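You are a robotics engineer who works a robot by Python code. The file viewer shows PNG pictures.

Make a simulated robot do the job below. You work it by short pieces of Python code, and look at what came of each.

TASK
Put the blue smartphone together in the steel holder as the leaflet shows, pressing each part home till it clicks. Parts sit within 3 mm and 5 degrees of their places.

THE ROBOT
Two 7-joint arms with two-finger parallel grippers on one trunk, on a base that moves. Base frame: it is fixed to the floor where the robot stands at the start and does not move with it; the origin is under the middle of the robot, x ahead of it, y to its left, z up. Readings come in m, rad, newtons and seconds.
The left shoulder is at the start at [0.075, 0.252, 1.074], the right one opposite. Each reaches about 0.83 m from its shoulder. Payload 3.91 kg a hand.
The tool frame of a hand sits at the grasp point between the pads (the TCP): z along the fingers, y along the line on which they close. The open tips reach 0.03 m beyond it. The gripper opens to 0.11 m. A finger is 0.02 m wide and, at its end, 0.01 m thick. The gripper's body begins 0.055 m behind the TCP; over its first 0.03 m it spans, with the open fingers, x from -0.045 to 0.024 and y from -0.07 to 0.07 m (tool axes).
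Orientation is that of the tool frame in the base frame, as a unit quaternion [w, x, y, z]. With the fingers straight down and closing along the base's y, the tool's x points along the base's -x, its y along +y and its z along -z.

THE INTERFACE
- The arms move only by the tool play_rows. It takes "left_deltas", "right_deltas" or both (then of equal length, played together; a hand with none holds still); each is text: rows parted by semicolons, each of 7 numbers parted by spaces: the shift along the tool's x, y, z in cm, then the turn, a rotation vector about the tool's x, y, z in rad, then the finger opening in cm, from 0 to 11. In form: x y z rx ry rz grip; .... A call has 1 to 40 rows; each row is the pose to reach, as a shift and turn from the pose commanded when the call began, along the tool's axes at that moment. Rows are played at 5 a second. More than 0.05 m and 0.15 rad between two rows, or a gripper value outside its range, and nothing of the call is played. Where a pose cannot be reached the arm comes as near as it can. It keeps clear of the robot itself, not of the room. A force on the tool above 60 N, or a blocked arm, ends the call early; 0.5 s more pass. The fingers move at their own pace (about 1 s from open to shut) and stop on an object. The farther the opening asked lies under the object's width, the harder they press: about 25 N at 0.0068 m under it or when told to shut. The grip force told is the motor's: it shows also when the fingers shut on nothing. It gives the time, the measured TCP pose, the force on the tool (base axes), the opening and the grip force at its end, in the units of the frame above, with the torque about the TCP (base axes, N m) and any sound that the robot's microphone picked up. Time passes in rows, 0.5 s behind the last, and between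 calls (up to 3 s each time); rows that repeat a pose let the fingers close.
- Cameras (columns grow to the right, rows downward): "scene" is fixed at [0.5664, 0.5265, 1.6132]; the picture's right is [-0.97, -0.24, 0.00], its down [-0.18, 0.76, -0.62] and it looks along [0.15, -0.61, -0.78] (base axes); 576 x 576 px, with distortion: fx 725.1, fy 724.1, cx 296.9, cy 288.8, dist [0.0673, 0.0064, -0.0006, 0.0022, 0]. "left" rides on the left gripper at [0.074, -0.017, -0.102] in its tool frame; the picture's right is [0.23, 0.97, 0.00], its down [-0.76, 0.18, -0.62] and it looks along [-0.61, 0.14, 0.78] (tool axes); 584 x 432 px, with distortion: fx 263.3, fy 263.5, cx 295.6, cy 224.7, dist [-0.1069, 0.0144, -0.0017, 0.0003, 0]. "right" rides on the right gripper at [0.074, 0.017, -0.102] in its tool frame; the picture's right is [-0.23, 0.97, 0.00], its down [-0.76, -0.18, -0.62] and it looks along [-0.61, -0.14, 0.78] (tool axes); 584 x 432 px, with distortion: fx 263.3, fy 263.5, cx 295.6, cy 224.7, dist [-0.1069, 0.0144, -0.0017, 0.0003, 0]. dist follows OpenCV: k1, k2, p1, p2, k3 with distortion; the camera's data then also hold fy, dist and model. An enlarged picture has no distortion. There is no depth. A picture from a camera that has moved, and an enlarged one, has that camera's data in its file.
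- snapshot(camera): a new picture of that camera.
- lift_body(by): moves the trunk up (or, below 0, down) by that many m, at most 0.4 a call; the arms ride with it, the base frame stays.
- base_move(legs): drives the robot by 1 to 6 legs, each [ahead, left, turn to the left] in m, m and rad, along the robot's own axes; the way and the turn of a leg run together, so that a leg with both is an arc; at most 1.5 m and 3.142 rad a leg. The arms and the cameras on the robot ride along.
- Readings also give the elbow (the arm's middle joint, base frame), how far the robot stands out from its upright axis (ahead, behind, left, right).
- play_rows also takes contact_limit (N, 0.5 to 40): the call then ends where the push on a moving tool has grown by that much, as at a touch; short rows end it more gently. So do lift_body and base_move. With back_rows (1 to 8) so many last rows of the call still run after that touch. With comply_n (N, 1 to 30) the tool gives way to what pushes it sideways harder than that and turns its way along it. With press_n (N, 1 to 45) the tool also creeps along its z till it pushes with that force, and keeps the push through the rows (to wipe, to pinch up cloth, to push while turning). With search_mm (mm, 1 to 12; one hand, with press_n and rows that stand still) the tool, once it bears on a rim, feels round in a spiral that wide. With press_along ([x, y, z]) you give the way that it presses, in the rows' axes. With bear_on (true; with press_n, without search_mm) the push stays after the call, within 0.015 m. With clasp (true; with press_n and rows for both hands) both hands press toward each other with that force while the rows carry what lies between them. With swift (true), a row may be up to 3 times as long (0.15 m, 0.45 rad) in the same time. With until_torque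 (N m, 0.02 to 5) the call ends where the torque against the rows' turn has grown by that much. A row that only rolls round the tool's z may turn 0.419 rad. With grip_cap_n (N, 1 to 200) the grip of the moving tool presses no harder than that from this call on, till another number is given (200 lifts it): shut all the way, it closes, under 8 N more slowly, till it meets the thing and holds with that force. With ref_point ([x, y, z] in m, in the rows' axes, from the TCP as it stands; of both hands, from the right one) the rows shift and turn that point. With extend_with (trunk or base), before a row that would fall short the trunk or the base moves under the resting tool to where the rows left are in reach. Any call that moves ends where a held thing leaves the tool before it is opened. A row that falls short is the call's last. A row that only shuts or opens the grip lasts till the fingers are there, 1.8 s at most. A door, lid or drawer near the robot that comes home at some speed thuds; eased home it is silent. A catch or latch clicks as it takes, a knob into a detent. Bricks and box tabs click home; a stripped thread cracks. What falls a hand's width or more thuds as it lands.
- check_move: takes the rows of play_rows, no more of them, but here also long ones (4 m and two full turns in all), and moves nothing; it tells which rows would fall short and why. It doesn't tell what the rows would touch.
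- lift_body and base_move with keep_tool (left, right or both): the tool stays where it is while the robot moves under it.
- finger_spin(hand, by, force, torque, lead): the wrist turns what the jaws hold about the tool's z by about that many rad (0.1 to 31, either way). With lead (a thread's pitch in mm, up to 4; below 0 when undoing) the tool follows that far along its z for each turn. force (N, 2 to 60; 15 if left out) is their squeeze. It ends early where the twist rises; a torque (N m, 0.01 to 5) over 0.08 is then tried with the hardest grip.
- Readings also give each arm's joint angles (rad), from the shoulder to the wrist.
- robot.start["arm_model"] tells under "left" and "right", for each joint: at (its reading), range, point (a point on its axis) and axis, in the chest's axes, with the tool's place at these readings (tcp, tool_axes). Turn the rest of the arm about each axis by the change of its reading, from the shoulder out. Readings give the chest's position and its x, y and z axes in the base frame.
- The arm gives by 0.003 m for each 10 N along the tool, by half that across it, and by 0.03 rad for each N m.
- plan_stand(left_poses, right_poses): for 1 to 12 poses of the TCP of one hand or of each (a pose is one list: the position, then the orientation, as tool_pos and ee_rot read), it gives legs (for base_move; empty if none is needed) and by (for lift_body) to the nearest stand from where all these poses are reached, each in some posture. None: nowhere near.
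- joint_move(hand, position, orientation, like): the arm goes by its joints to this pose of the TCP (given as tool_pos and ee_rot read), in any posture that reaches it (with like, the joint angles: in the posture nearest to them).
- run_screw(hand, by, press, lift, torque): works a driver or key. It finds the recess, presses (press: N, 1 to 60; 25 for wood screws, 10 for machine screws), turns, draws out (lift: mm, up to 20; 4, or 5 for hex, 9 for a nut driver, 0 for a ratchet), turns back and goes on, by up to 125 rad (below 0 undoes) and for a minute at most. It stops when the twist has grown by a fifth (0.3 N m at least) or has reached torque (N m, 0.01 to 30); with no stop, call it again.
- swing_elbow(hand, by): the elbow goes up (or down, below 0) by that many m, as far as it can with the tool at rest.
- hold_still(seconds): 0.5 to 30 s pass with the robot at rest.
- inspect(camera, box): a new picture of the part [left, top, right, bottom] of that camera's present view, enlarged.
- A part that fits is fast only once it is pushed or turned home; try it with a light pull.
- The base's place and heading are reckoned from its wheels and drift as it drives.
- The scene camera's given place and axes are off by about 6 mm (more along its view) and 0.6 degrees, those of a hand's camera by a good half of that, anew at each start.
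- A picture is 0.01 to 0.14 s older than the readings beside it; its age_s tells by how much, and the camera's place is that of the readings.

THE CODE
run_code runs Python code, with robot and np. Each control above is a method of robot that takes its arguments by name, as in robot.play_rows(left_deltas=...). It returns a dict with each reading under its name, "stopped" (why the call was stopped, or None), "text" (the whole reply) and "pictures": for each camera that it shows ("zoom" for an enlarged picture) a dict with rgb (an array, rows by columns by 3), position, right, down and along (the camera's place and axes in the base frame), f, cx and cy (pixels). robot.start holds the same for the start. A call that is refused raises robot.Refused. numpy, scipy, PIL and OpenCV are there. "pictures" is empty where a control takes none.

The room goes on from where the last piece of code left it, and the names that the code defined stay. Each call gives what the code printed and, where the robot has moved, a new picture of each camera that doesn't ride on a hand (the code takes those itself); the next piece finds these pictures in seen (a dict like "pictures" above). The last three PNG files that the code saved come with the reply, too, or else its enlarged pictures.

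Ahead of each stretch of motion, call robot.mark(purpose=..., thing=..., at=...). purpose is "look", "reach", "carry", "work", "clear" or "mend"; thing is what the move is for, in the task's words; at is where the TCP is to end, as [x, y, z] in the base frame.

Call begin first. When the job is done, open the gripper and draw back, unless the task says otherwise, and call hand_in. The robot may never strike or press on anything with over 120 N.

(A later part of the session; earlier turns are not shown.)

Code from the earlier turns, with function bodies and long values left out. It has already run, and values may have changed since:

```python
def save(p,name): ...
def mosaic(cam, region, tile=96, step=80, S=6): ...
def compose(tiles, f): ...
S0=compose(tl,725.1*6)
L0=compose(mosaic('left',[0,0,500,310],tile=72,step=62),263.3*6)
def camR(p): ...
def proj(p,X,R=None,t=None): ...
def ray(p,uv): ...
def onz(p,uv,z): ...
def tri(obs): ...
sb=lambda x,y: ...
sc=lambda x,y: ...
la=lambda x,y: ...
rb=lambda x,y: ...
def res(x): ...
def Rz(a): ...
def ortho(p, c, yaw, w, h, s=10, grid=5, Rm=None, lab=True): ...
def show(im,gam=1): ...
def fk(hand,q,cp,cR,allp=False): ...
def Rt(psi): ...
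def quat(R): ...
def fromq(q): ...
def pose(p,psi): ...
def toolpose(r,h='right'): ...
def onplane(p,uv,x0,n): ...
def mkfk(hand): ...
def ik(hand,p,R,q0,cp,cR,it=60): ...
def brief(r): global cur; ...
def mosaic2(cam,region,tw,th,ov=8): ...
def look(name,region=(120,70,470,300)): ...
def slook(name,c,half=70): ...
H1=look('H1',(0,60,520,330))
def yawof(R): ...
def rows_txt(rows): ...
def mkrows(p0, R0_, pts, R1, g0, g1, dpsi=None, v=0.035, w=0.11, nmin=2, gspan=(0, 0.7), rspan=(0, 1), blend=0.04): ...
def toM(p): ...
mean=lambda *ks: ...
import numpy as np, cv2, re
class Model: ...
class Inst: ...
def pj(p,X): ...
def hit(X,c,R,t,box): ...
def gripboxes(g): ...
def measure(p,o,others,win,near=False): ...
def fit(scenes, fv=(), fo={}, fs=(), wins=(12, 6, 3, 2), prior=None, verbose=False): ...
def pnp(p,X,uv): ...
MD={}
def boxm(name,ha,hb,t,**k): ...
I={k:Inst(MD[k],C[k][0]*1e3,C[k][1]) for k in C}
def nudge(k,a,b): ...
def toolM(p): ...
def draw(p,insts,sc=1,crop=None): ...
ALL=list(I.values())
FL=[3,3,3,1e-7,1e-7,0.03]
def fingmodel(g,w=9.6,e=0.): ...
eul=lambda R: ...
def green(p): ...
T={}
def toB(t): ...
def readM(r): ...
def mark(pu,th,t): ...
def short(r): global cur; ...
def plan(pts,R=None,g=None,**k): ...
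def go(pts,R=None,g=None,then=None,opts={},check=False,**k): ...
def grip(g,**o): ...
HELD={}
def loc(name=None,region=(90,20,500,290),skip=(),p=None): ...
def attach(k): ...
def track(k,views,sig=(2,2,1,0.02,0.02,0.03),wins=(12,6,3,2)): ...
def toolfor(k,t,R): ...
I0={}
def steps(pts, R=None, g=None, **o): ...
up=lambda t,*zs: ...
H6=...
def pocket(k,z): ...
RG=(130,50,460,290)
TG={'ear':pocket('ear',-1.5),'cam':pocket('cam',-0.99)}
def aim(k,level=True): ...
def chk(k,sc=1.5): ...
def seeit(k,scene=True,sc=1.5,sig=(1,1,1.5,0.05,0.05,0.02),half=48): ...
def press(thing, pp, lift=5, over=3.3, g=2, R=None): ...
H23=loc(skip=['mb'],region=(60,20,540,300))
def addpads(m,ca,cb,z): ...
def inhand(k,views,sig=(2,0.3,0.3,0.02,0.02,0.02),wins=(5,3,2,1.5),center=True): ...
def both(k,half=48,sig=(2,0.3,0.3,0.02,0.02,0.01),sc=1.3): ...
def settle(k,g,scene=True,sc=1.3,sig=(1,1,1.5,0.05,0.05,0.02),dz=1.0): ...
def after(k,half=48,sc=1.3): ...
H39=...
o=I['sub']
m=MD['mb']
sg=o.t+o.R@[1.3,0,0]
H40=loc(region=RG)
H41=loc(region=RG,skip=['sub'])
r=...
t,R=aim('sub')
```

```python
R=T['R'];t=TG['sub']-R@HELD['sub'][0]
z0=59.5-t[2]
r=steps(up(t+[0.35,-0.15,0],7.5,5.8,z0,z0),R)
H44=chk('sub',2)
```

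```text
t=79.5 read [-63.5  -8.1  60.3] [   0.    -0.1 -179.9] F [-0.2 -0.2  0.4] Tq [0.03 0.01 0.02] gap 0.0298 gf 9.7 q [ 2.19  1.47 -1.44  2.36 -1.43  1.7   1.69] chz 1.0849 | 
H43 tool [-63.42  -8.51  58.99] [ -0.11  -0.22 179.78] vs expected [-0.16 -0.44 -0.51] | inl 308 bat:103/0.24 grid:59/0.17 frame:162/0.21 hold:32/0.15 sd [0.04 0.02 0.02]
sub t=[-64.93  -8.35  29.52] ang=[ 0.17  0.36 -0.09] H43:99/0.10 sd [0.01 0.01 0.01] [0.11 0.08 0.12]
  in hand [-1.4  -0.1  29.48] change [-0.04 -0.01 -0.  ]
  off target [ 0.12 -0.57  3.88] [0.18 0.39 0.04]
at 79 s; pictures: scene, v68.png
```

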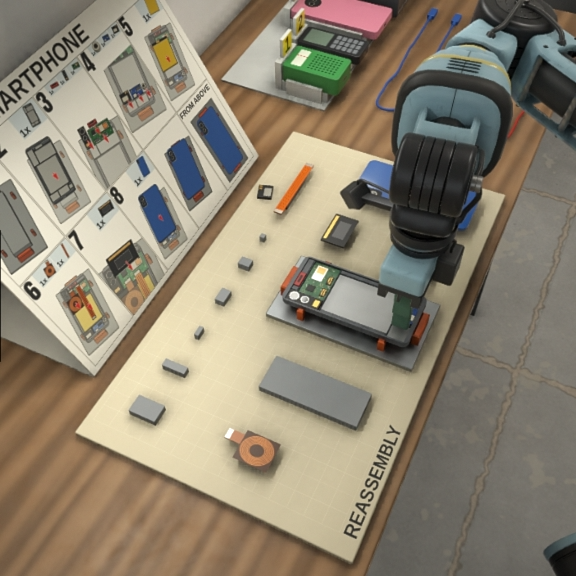

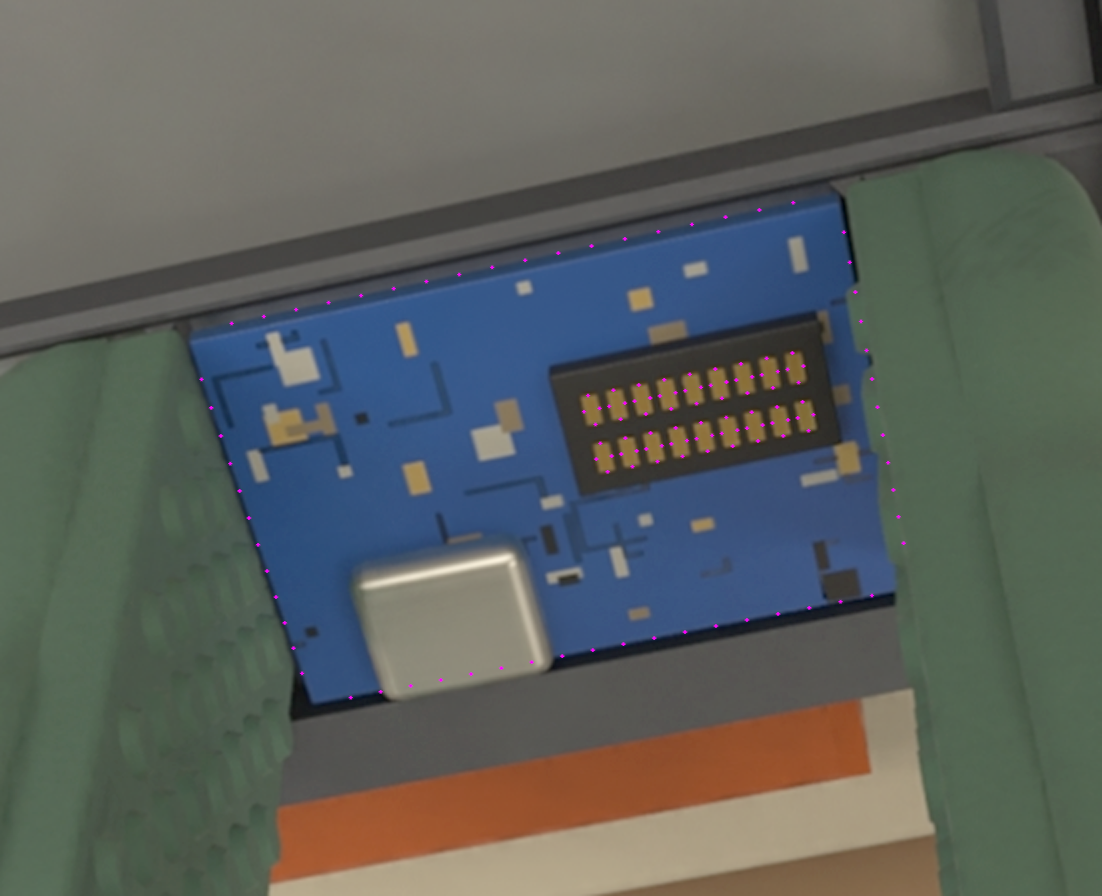

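```python
p0=T['t']+[0,0.5,0.1]
r=steps([p0,p0])
H45=chk('sub',1.5)
d=I['sub'].t-TG['sub']
if np.abs(d[:2]).max()<0.36: H46=settle('sub',33.3,sc=1.5)
```

```text
t=79.9 read [-63.5  -8.1  60.3] [   0.    -0.1 -179.9] F [-0.3 -0.4  2. ] Tq [-0.04 -0.01 -0.01] gap 0.0298 gf 9.6 q [ 2.19  1.47 -1.44  2.36 -1.43  1.7   1.69] chz 1.0849 | 
H44 tool [-63.43  -8.54  59.03] [ -0.08  -0.21 179.78] vs expected [-0.   -0.54 -0.07] | inl 305 bat:103/0.24 grid:61/0.14 frame:162/0.22 hold:32/0.16 sd [0.04 0.02 0.02]
sub t=[-64.93  -8.4   29.55] ang=[ 0.15  0.38 -0.09] H44:99/0.11 sd [0.01 0.01 0.01] [0.11 0.08 0.12]
  in hand [-1.4  -0.1  29.48] change [-0. -0. -0.]
  off target [ 0.12 -0.62  3.92] [0.15 0.41 0.04]
at 80 s; pictures: scene, v69.png
```

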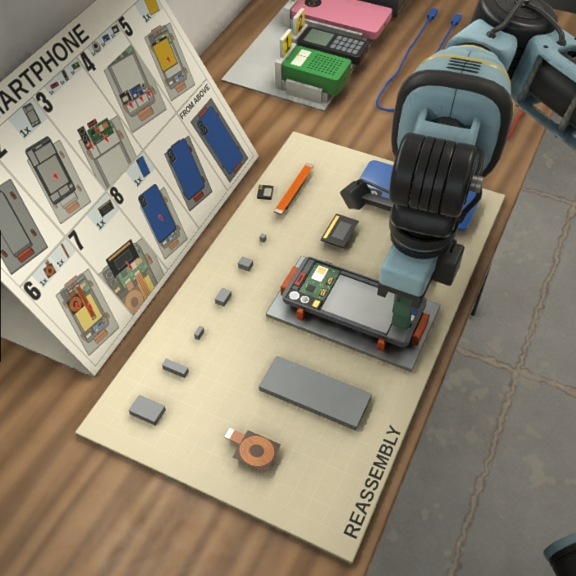

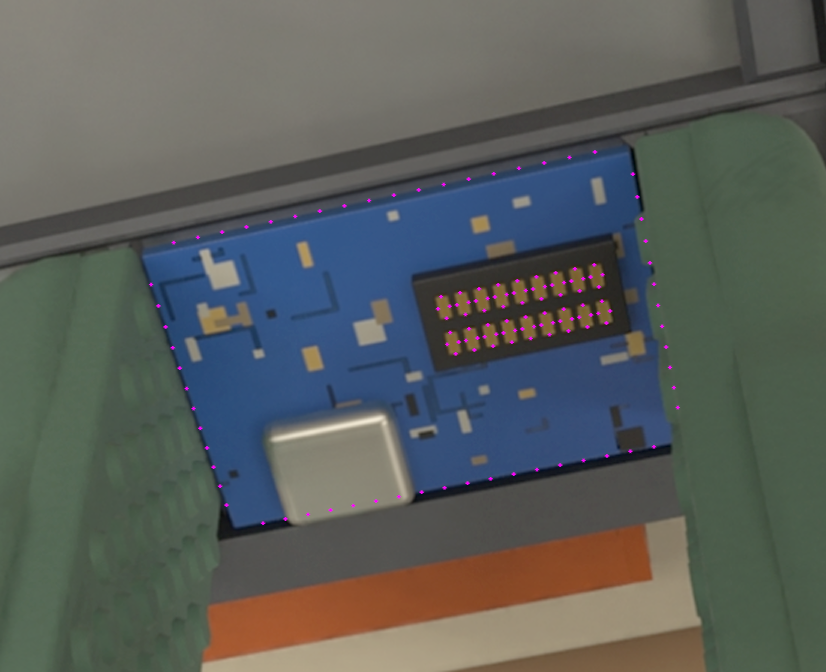

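```python
p0=T['t']+[0,0.2,0.7]
r=steps([p0,p0])
H45=chk('sub',1.5)
d=I['sub'].t-TG['sub']
if np.abs(d[:2]).max()<0.4: H46=settle('sub',33.3,sc=1.5)
```

```text
t=80.4 read [-63.6  -8.   59.6] [   0.    -0.1 -179.9] F [0.3 0.4 0. ] Tq [ 0.01 -0.02  0.02] gap 0.0298 gf 9.3 q [ 2.19  1.46 -1.44  2.36 -1.42  1.7   1.7 ] chz 1.0849 | 
H45 tool [-63.91  -7.58  59.93] [ -0.07  -0.21 179.79] vs expected [-0.49  0.77  0.21] | inl 318 bat:95/0.20 grid:68/0.17 frame:168/0.25 hold:31/0.17 sd [0.04 0.02 0.02]
sub t=[-65.4   -7.44  30.46] ang=[ 0.12  0.33 -0.15] H45:100/0.10 sd [0.01 0.01 0.01] [0.11 0.08 0.09]
  in hand [-1.38 -0.1  29.48] change [ 0.02 -0.   -0.  ]
  off target [-0.35  0.34  4.82] [ 0.13  0.35 -0.02]
t=81.0 read [-63.7  -8.1  59.7] [   0.    -0.1 -179.9] F [0.4 0.6 0.1] Tq [0.01 0.   0.02] gap 0.0338 gf 0.0 q [ 2.19  1.46 -1.44  2.36 -1.42  1.7   1.7 ] chz 1.0849 | right_mean force: [0.45, 0.4, -0.04]
H46 tool [-63.92  -7.54  60.07] [ -0.09  -0.21 179.79] vs expected [-0.    0.04  0.14] | inl 326 bat:96/0.20 grid:67/0.19 frame:178/0.24 hold:33/0.15 sd [0.04 0.02 0.02]
sub t=[-65.1   -7.68  26.82] ang=[-0.23  0.17  0.6 ] H46:116/0.08 sd [0.12 0.03 0.2 ] [0.26 0.16 0.13]
  off target [-0.05  0.1   1.18] [-0.23  0.2   0.73]
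at 81 s; pictures: scene, v70.png, v71.png, v72.png
```

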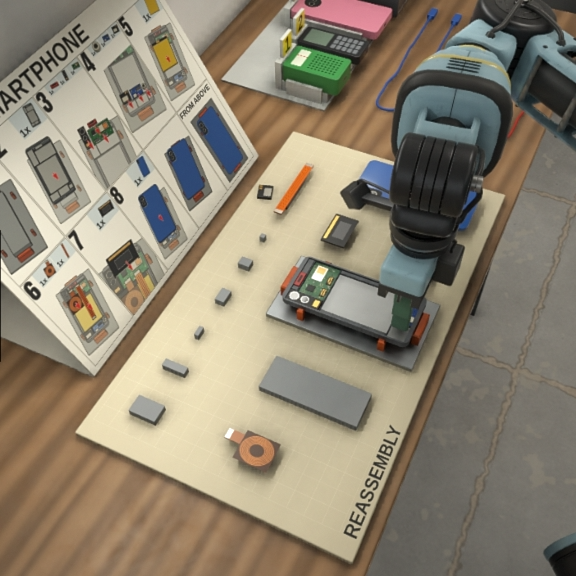

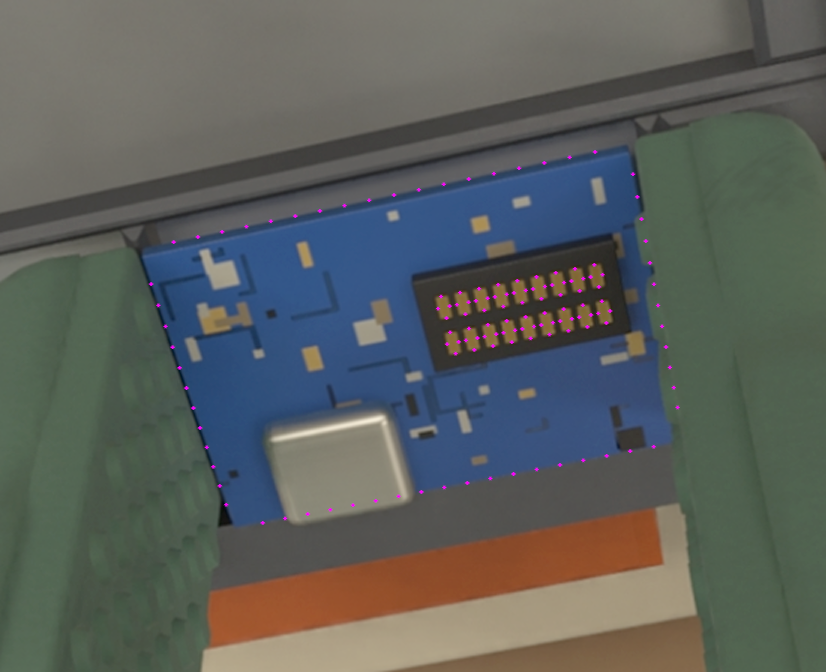

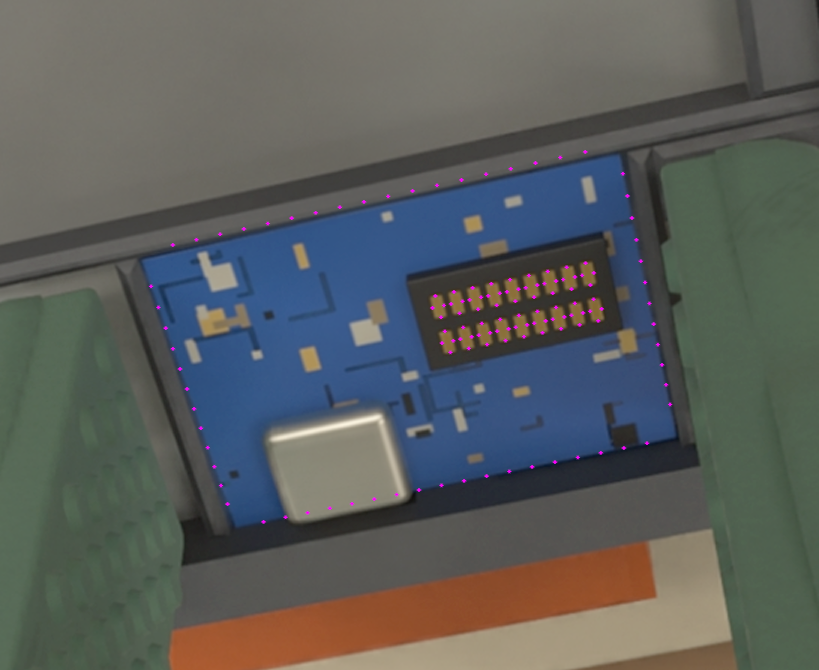

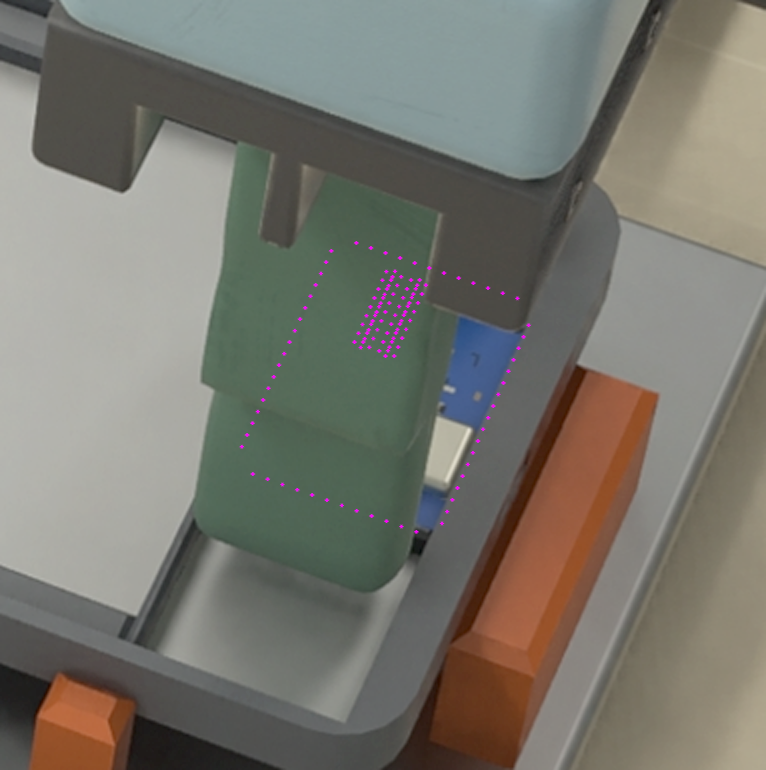

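```python
pp=TG['sub']+I['frame'].R@[0.45,1.0+12,1.3+30.4]
mark('work','blue charging board',pp)
p1=np.r_[pp[:2],59.9]
r=steps([T['t']*0.7+p1*0.3,T['t']*0.2+p1*0.8,p1],Rt(-180.12),g=[29,24,24])
H47=loc(region=RG);print(T['t']-pp)
show(draw(H47,[I['sub']],1.5,250),0.7)
```

```text
t=81.9 read [-64.1   5.2  59.1] [ -0.2   0.1 179.9] F [-0.4 -0.1 -0.1] Tq [-0.01  0.03  0.02] gap 0.0259 gf 0.0 q [ 2.27  1.42 -1.54  2.34 -1.43  1.68  1.72] chz 1.0849 | 
H47 tool [-64.52   5.39  59.06] [ -0.19   0.05 179.77] vs expected [ 0.07  0.17 -0.84] | inl 337 bat:89/0.18 grid:76/0.19 frame:174/0.19 hold:28/0.14 sd [0.04 0.02 0.01]
[0.0728 0.1685 1.7264]
at 82 s; pictures: scene, v73.png
```

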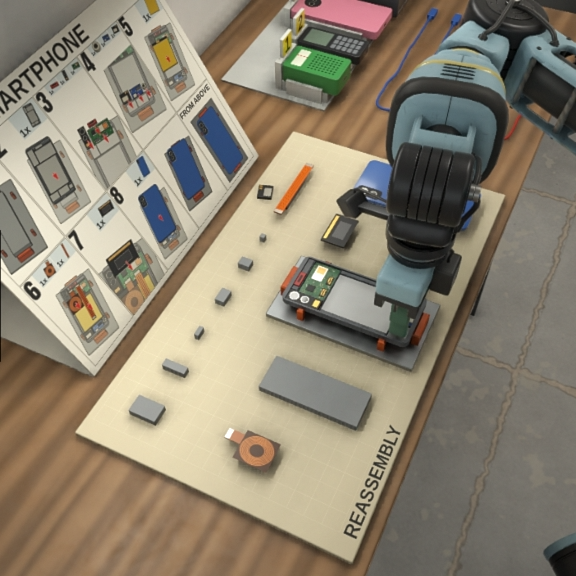

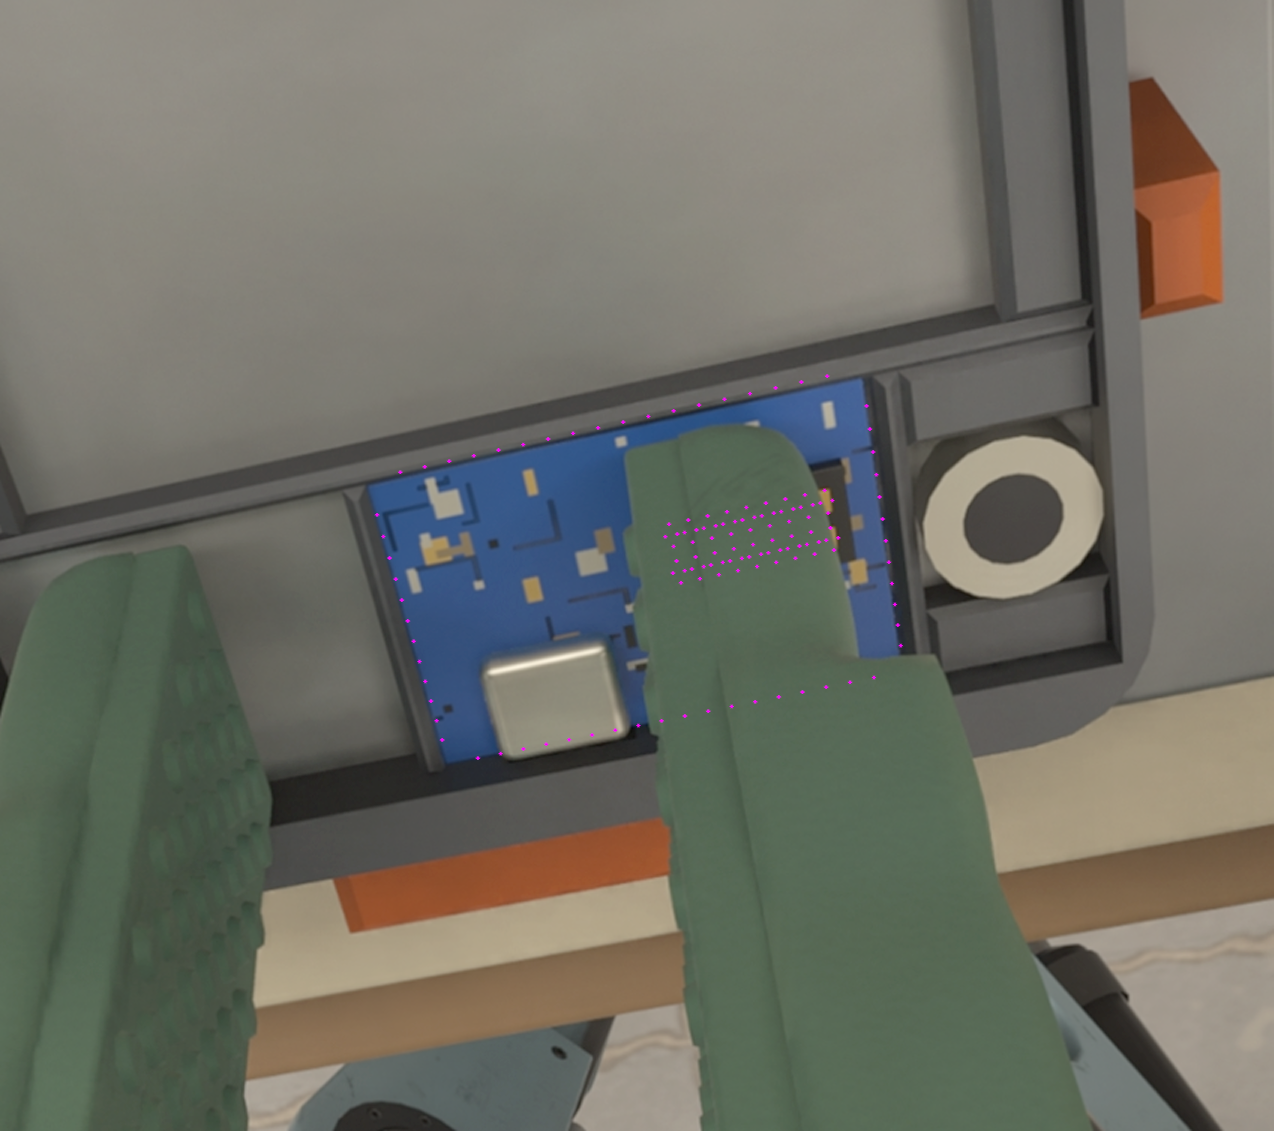

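```python
r=steps(up(pp+[-0.15,0.3,0],0.5,-1,-2.3,-3.2))
H48=after('sub',sc=2)
```

```text
t=82.8 read [-66.1   5.3  56.6] [ -0.2   0.2 179.9] F [ 1.  -0.3  6. ] Tq [-0.08 -0.04  0.02] gap 0.0228 gf 0.2 q [ 2.27  1.42 -1.54  2.35 -1.44  1.68  1.72] chz 1.085 | heard: snap
H48 tool [-64.45   5.18  57.54] [ -0.18   0.13 179.73] vs expected [ 0.29 -0.33  0.4 ] | inl 336 bat:90/0.21 grid:77/0.16 frame:171/0.20 hold:26/0.14 sd [0.04 0.02 0.01]
sub t=[-65.14  -7.78  25.58] ang=[-0.22  0.31  0.43] H48:18/0.07 sd [0.13 0.02 0.2 ] [0.81 0.78 0.17]
  off target [-0.08  0.01 -0.05] [-0.22  0.34  0.55]
at 83 s; pictures: scene, v74.png, v75.png
```

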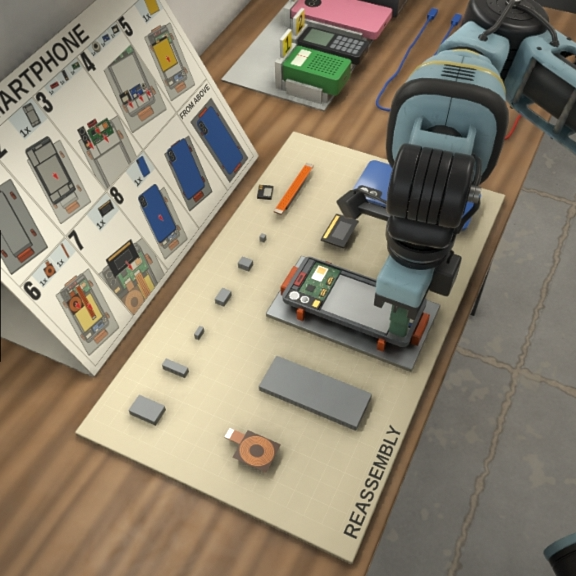

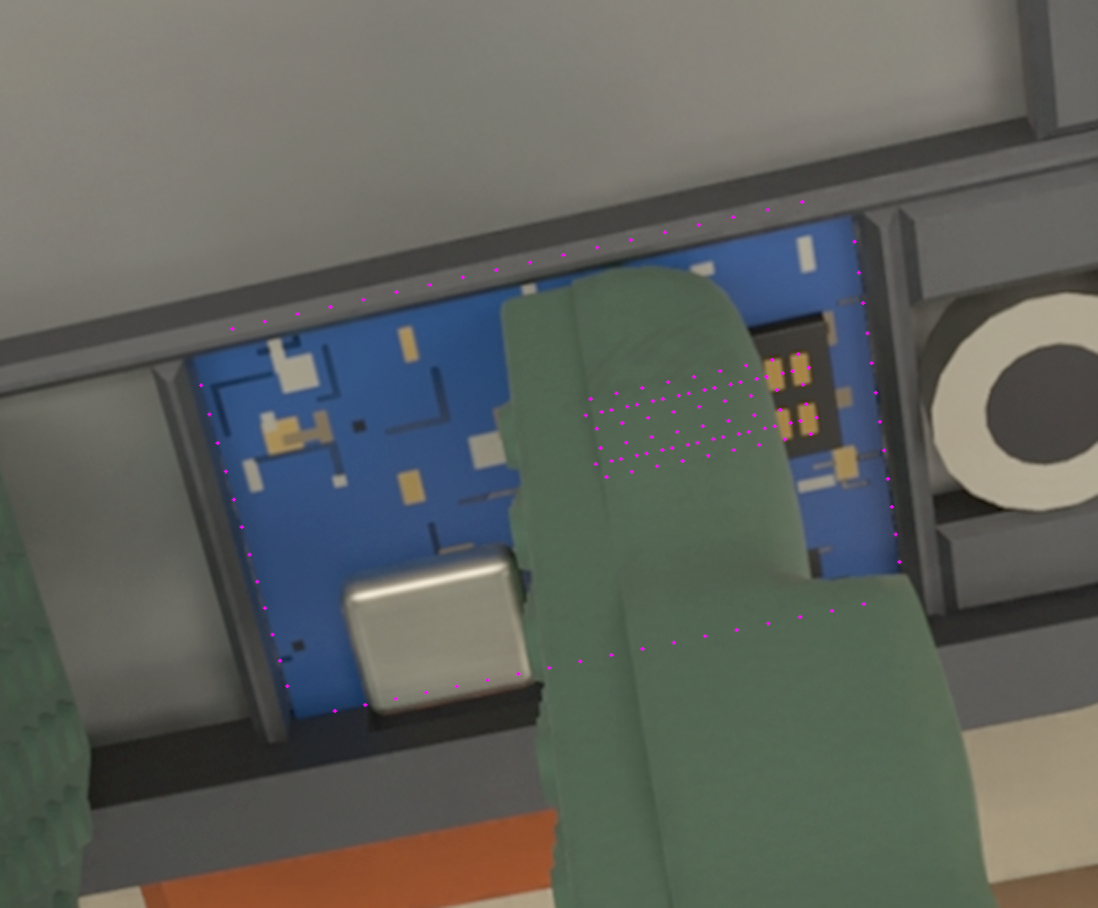

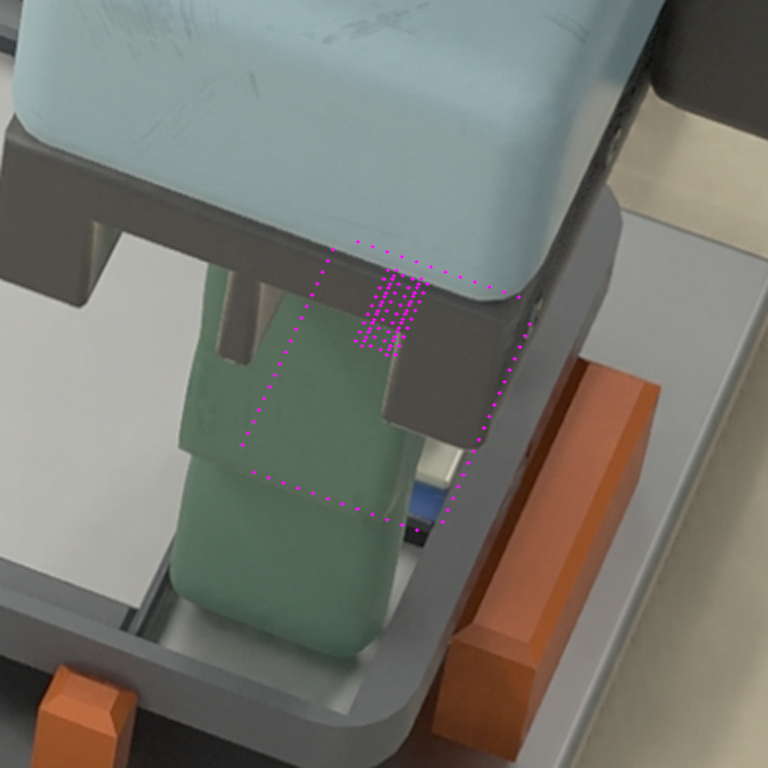

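```python
def seated(k):
    I[k].t=TG[k].copy();I[k].R=I['frame'].R.copy();m=MD[k];m.W=np.where(np.char.startswith(m.tag,'bot'),0,m.W)*0.3
seated('sub')
o=I['spk'];sg=np.r_[o.t[:2],30.45+4.6-2.1]
mark('reach','black speaker',sg)
go([T['t']+[0,0,36],sg+[0,0,50],sg+[0,0,9]],o.ang()[2]-90,31,dpsi=109,w=0.14,gspan=(0.25,0.6),rspan=(0.04,0.95),blend=0.018,check=True)
H49=loc(skip=['spk'],region=(60,20,540,300))
_=fit([(H49,[o],[])]+[(p,[o],ALL) for p in (S0,H1,L0)],fo={o:FL},fs=[o.m],wins=(6,3,2),verbose=True);print(o,{a:round(b,2) for a,b in o.m.par.items()})
show(draw(H49,[o],1.5,350),0.7)
```

```text
t=87.1 read [ 194.3 -141.4   44.3] [  0.2  -0.  -71.1] F [0.3 0.4 0.1] Tq [-0.01  0.01 -0.02] gap 0.0318 gf 0.1 q [ 2.08  1.48 -1.42  1.4  -1.59  1.68 -1.2 ] chz 1.0849 | 
H49 tool [ 194.34 -142.87   43.55] [  0.08   0.02 -71.33] vs expected [ 1.39 -0.27  1.6 ] | inl 344 sh:108/0.38 flex:64/0.22 grid:159/0.19 cover:125/0.28 sd [0.02 0.02 0.02]
H49 spk:96/0.11
S0 spk:96/0.21
H1 spk:96/0.22
L0 spk:53/0.06
spk t=[ 192.97 -142.71    4.37] ang=[-0.   -0.   18.78] {'ha': 10.33, 'hb': 12.37, 'th': 4.0, 'o0': -8.71, 'o1': 1.23, 'o2': -5.89, 'o3': 9.16, 'oz': 0.45, 'p0': 5.24, 'p1': 8.92, 'p2': -10.51, 'p3': -7.33, 'p4': -5.99, 'p5': -2.82}
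at 87 s; pictures: scene, v76.png
```

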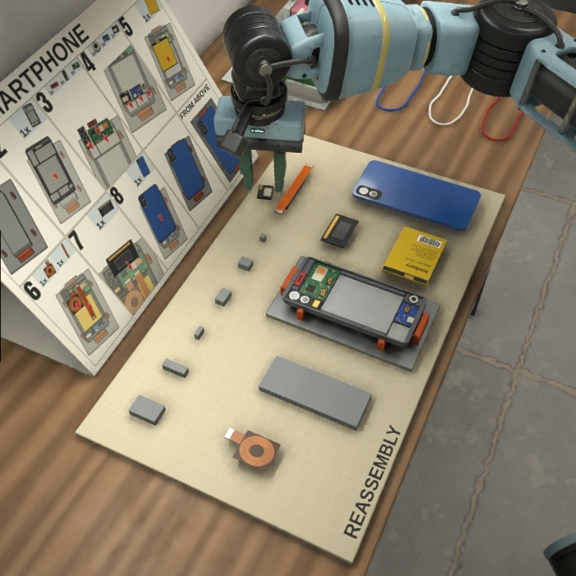

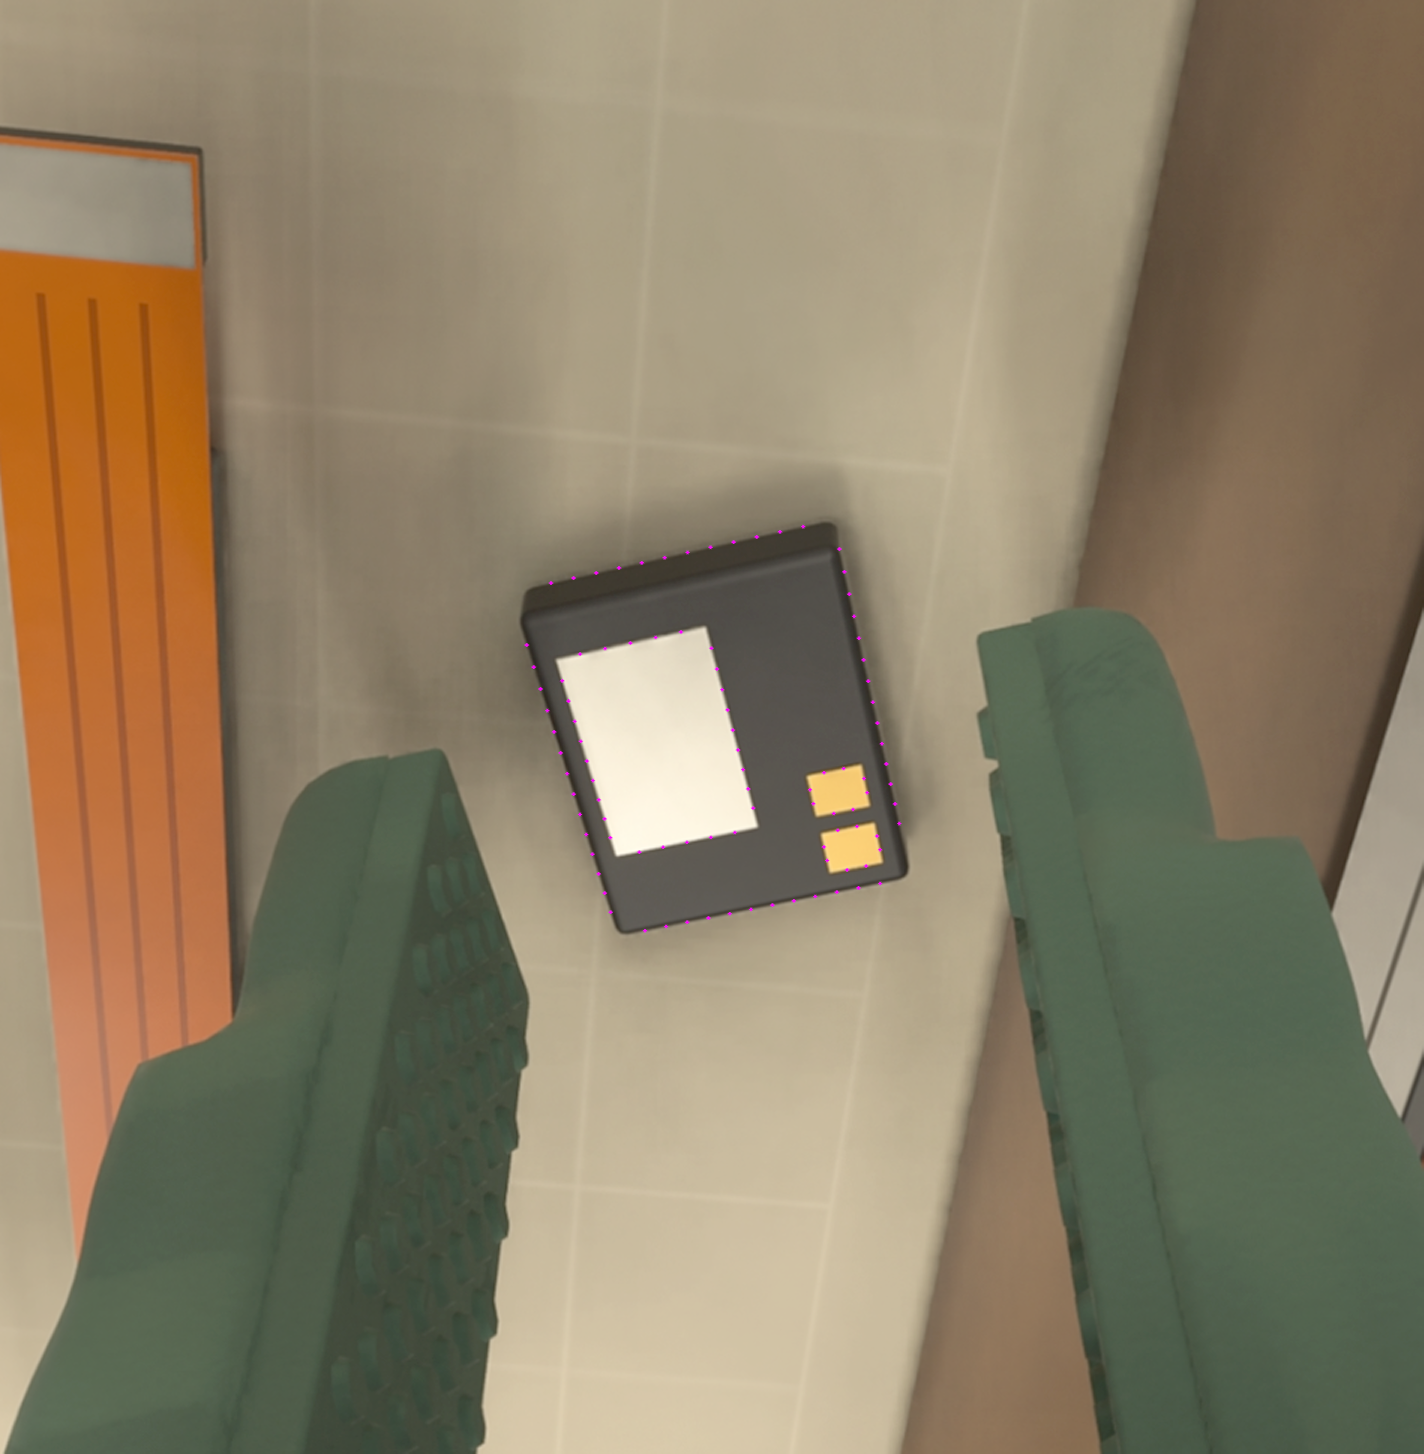

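```python
TIP=30.45
sg=np.r_[o.t[:2],TIP+2.6]+[0.5,0,0.3]
r=steps(up(sg,6,2,0,0,0),Rt(o.ang()[2]-90),g=[29,27,27,27,14],grip_cap_n=10)
H50=loc(region=RG,skip=['spk']);attach('spk');inhand('spk',[H50],sig=(2,0.3,0.05,0.005,0.005,0.02),wins=(10,5,3,2))
show(draw(H50,[I['spk']],2,150),0.7)
```

```text
t=88.8 read [ 192.9 -140.9   33.5] [  0.    0.2 -70.6] F [0.9 0.3 1.1] Tq [ 0.    0.   -0.04] gap 0.0204 gf 9.3 q [ 2.06  1.48 -1.43  1.4  -1.59  1.65 -1.2 ] chz 1.0849 | right_mean force: [-0.09, -0.05, 0.34]
H50 tool [ 192.98 -142.07   32.56] [  0.09  -0.06 -70.83] vs expected [-0.49  0.63 -0.79] | inl 164 flex:68/0.17 grid:109/0.17 cover:7/0.24 sd [0.04 0.03 0.03]
spk t=[ 193.1  -142.82    4.37] ang=[-0.26 -0.11 19.51] H50:57/0.12 sd [0.01 0.03 0.05] [0.12 0.2  0.11]
  in hand [-0.71 -0.18 28.19] change [-0.14 -0.1  -0.  ]
at 89 s; pictures: scene, v77.png
```

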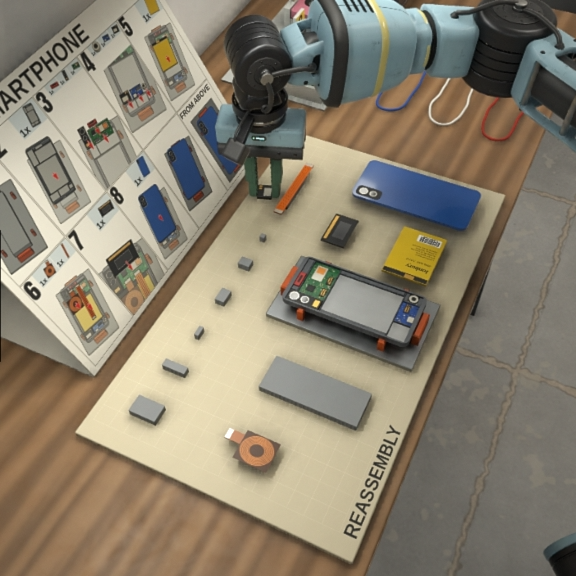

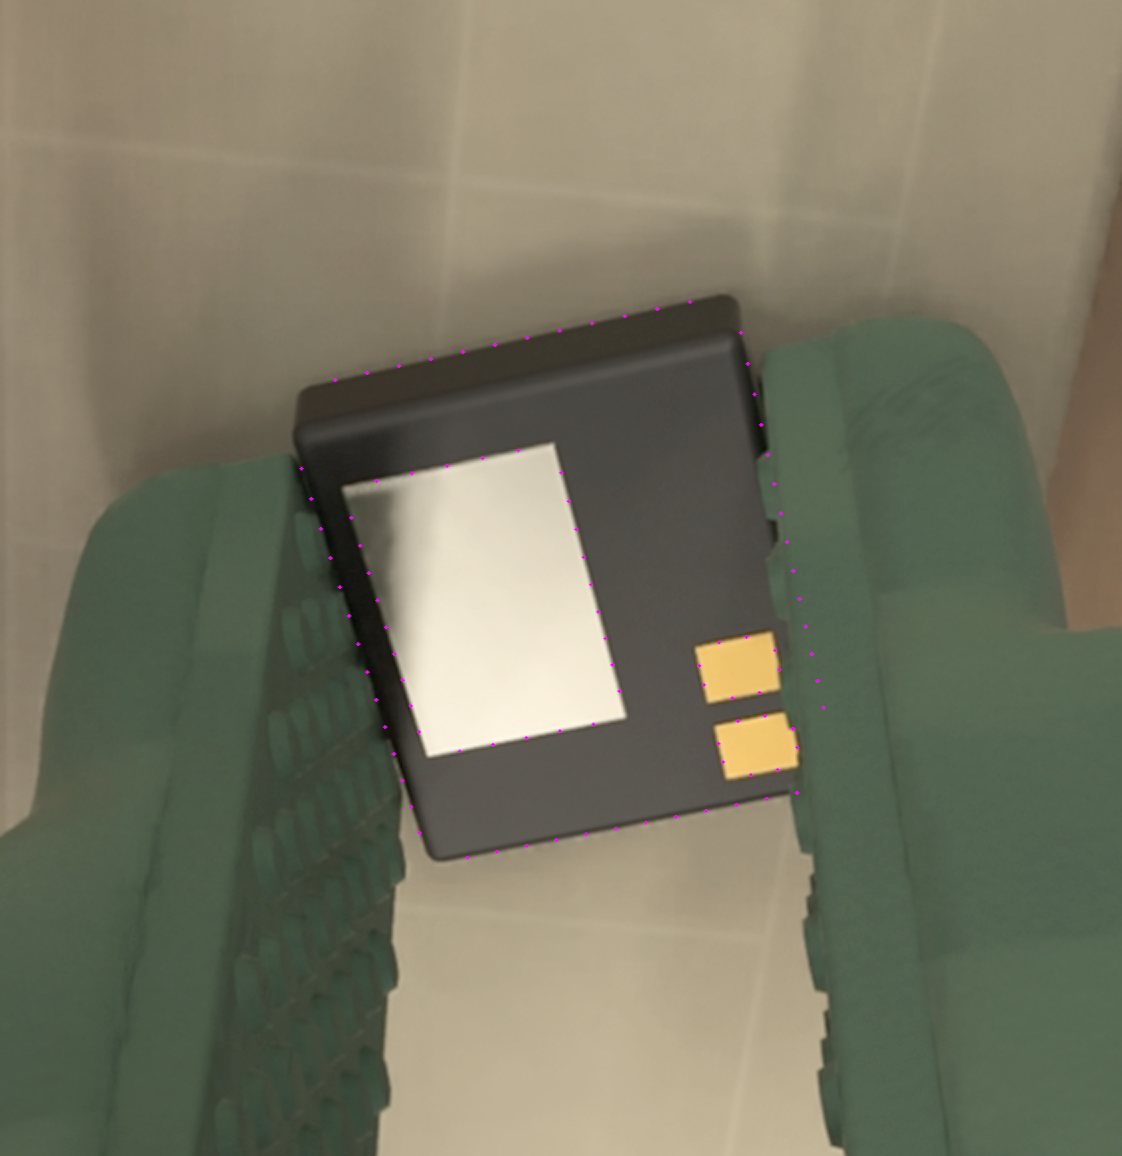

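```python
TG['spk']=pocket('spk',-5.55+4.37);t,R=aim('spk');print(t,eul(R))
mark('carry','black speaker',t+[0,0,3.5])
go([T['t']+[0,0,52],t+[0,0,28],t+[0.5,0,8.5]],R,blend=0.025,v=0.035,check=True)
H51=both('spk',sig=(2,0.3,0.2,0.01,0.01,0.005),sc=2)
```

```text
[-64.8045  22.7449  57.1917] [  0.       0.     -90.4604]
t=92.0 read [-64.7  22.8  65.8] [ -0.    0.3 -90. ] F [-0.5 -0.1 -0.6] Tq [-0.02 -0.    0.  ] gap 0.0203 gf 9.3 q [ 2.09  1.35 -1.33  2.31 -1.43  1.73  0.2 ] chz 1.0867 | 
H51 tool [-65.04  23.11  65.76] [  0.1    0.26 -90.35] vs expected [-0.73  0.37  0.07] | inl 267 cam:38/0.64 grid:63/0.30 frame:216/0.11 hold:26/0.09 sd [0.06 0.03 0.02]
spk t=[-65.15  22.6   37.6 ] ang=[ 0.17  0.17 -0.13] H51:56/0.20 SH51:6/0.57 sd [0.02 0.07 0.13] [0.15 0.27 0.12]
  in hand [-0.64 -0.16 28.15] change [ 0.07  0.02 -0.04]
  off target [-0.16  0.56  8.6 ] [ 0.17  0.2  -0.  ]
at 92 s; pictures: scene, v78.png, v79.png
```

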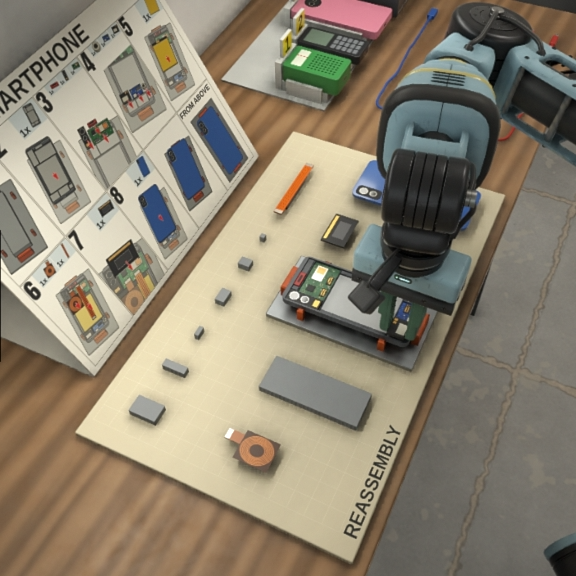

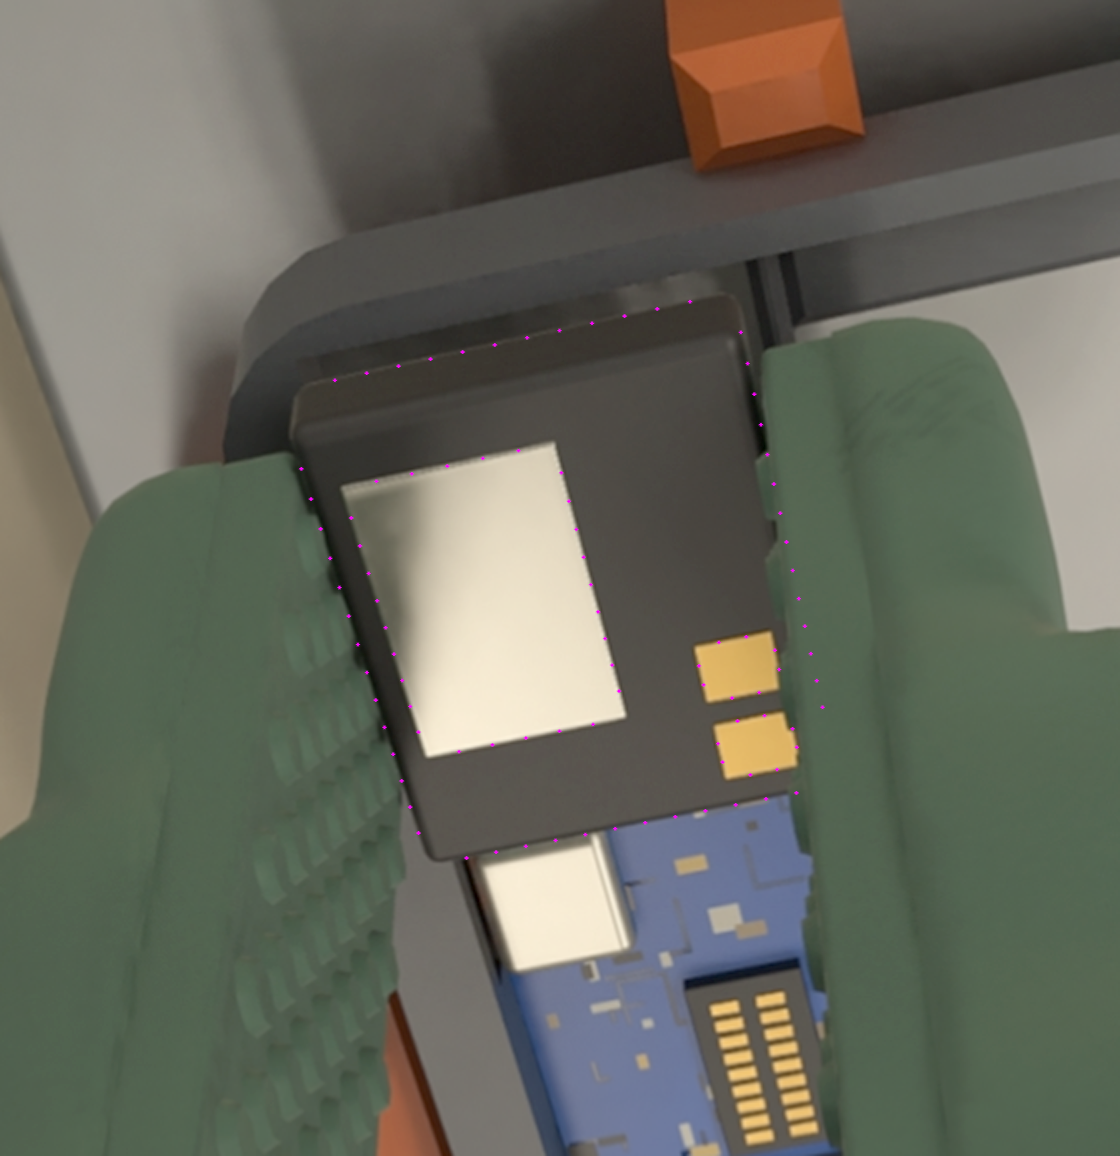

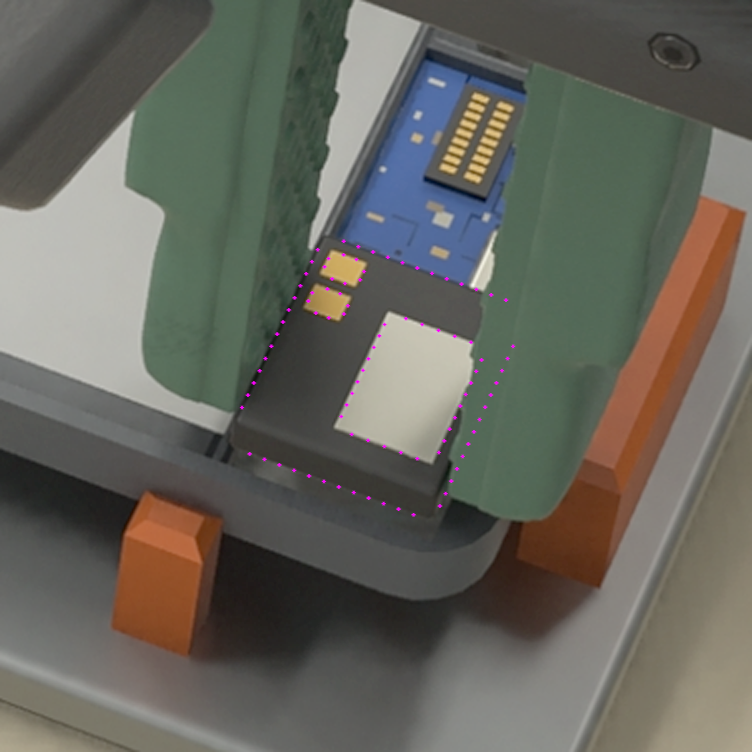

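```python
R=T['R'];t=TG['spk']-R@HELD['spk'][0]
z0=61.2-t[2]
r=steps(up(t+[0.2,-0.25,0],7.6,6.3,5,z0,z0),R)
H52=chk('spk',1.5)
d=I['spk'].t-TG['spk']
if -0.3<d[0]<0.5 and -0.5<d[1]<0.3 and d[2]<4.8: H53=settle('spk',24.5,sc=1.5)
```

```text
t=93.2 read [-63.8  23.4  61.2] [  0.1   0.2 -90. ] F [ 1. -0.  0.] Tq [ 0.03  0.04 -0.01] gap 0.0203 gf 8.9 q [ 2.08  1.35 -1.33  2.31 -1.44  1.72  0.19] chz 1.0867 | 
H52 tool [-63.43  22.89  61.87] [  0.09   0.24 -90.32] vs expected [1.24 0.59 0.67] | inl 185 grid:40/0.35 frame:169/0.18 hold:16/0.13 sd [0.07 0.04 0.03]
spk t=[-63.54  22.37  33.71] ang=[ 0.08  0.17 -0.16] H52:57/0.15 sd [0.01 0.01 0.01] [0.08 0.11 0.09]
  in hand [-0.64 -0.15 28.15] change [ 0.    0.01 -0.  ]
  off target [1.45 0.33 4.71] [ 0.08  0.2  -0.03]
at 93 s; pictures: scene, v80.png
```

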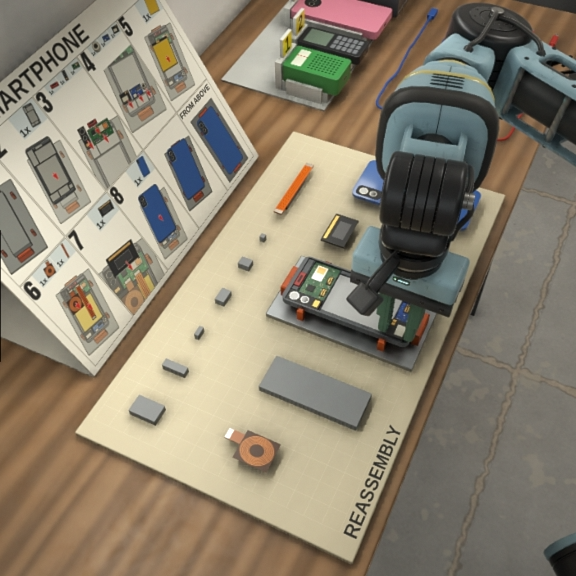

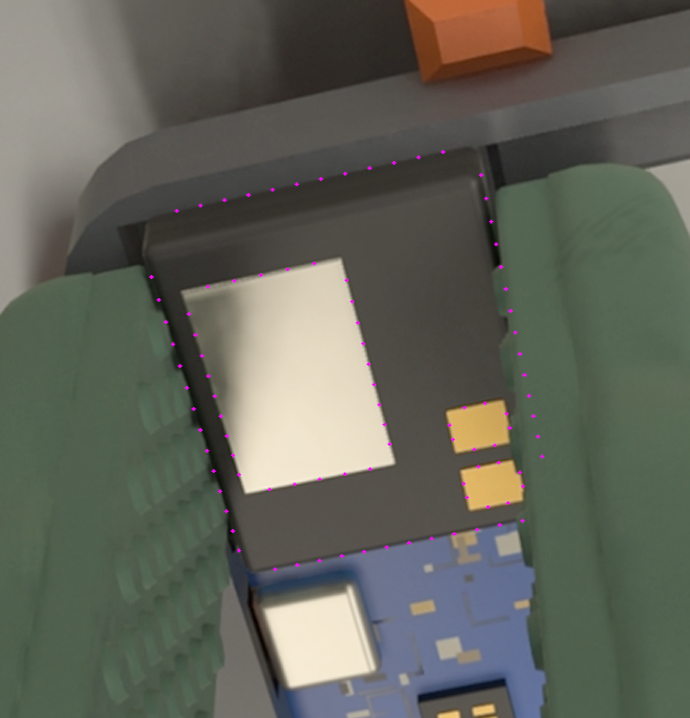

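```python
p0=T['t']+[-1.3,-0.15,-0.5]
r=steps([p0+[0,0,0.4],p0,p0])
H53=chk('spk',1.5)
d=I['spk'].t-TG['spk']
if -0.45<d[0]<0.5 and -0.5<d[1]<0.45 and d[2]<5: H54=settle('spk',24.5,sc=1.5)
```

```text
t=94.1 read [-64.4  21.7  61.9] [  0.1   0.2 -90. ] F [ 0.   0.3 -0.2] Tq [-0.01 -0.02 -0.01] gap 0.0203 gf 9.9 q [ 2.08  1.36 -1.33  2.32 -1.44  1.72  0.19] chz 1.0867 | 
H53 tool [-64.8   22.22  60.83] [  0.08   0.22 -90.35] vs expected [-0.07 -0.52 -0.53] | inl 177 grid:39/0.33 frame:163/0.17 hold:14/0.10 sd [0.07 0.04 0.03]
spk t=[-64.92  21.69  32.68] ang=[ 0.03  0.17 -0.2 ] H53:57/0.15 sd [0.01 0.01 0.01] [0.08 0.11 0.09]
  in hand [-0.64 -0.15 28.15] change [ 0.  0. -0.]
  off target [ 0.07 -0.35  3.67] [ 0.03  0.2  -0.07]
t=94.7 read [-64.4  21.7  61.9] [  0.1   0.2 -90.5] F [ 0.4  0.1 -0.4] Tq [ 0.02 -0.01 -0.01] gap 0.0243 gf 0.1 q [ 2.08  1.36 -1.33  2.32 -1.44  1.72  0.2 ] chz 1.0867 | right_mean force: [-0.02, 0.08, 0.04]
H54 tool [-64.78  22.2   60.78] [  0.08   0.23 -90.84] vs expected [ 0.02 -0.02 -0.06] | inl 194 grid:39/0.31 frame:179/0.17 hold:16/0.11 sd [0.07 0.03 0.03]
spk t=[-64.9   21.98  30.28] ang=[ 0.06  0.35 -0.2 ] H54:76/0.26 SH54:19/0.09 sd [0.02 0.07 0.11] [0.15 0.22 0.09]
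  off target [ 0.09 -0.06  1.28] [ 0.06  0.38 -0.07]
at 95 s; pictures: scene, v81.png, v82.png, v83.png
```

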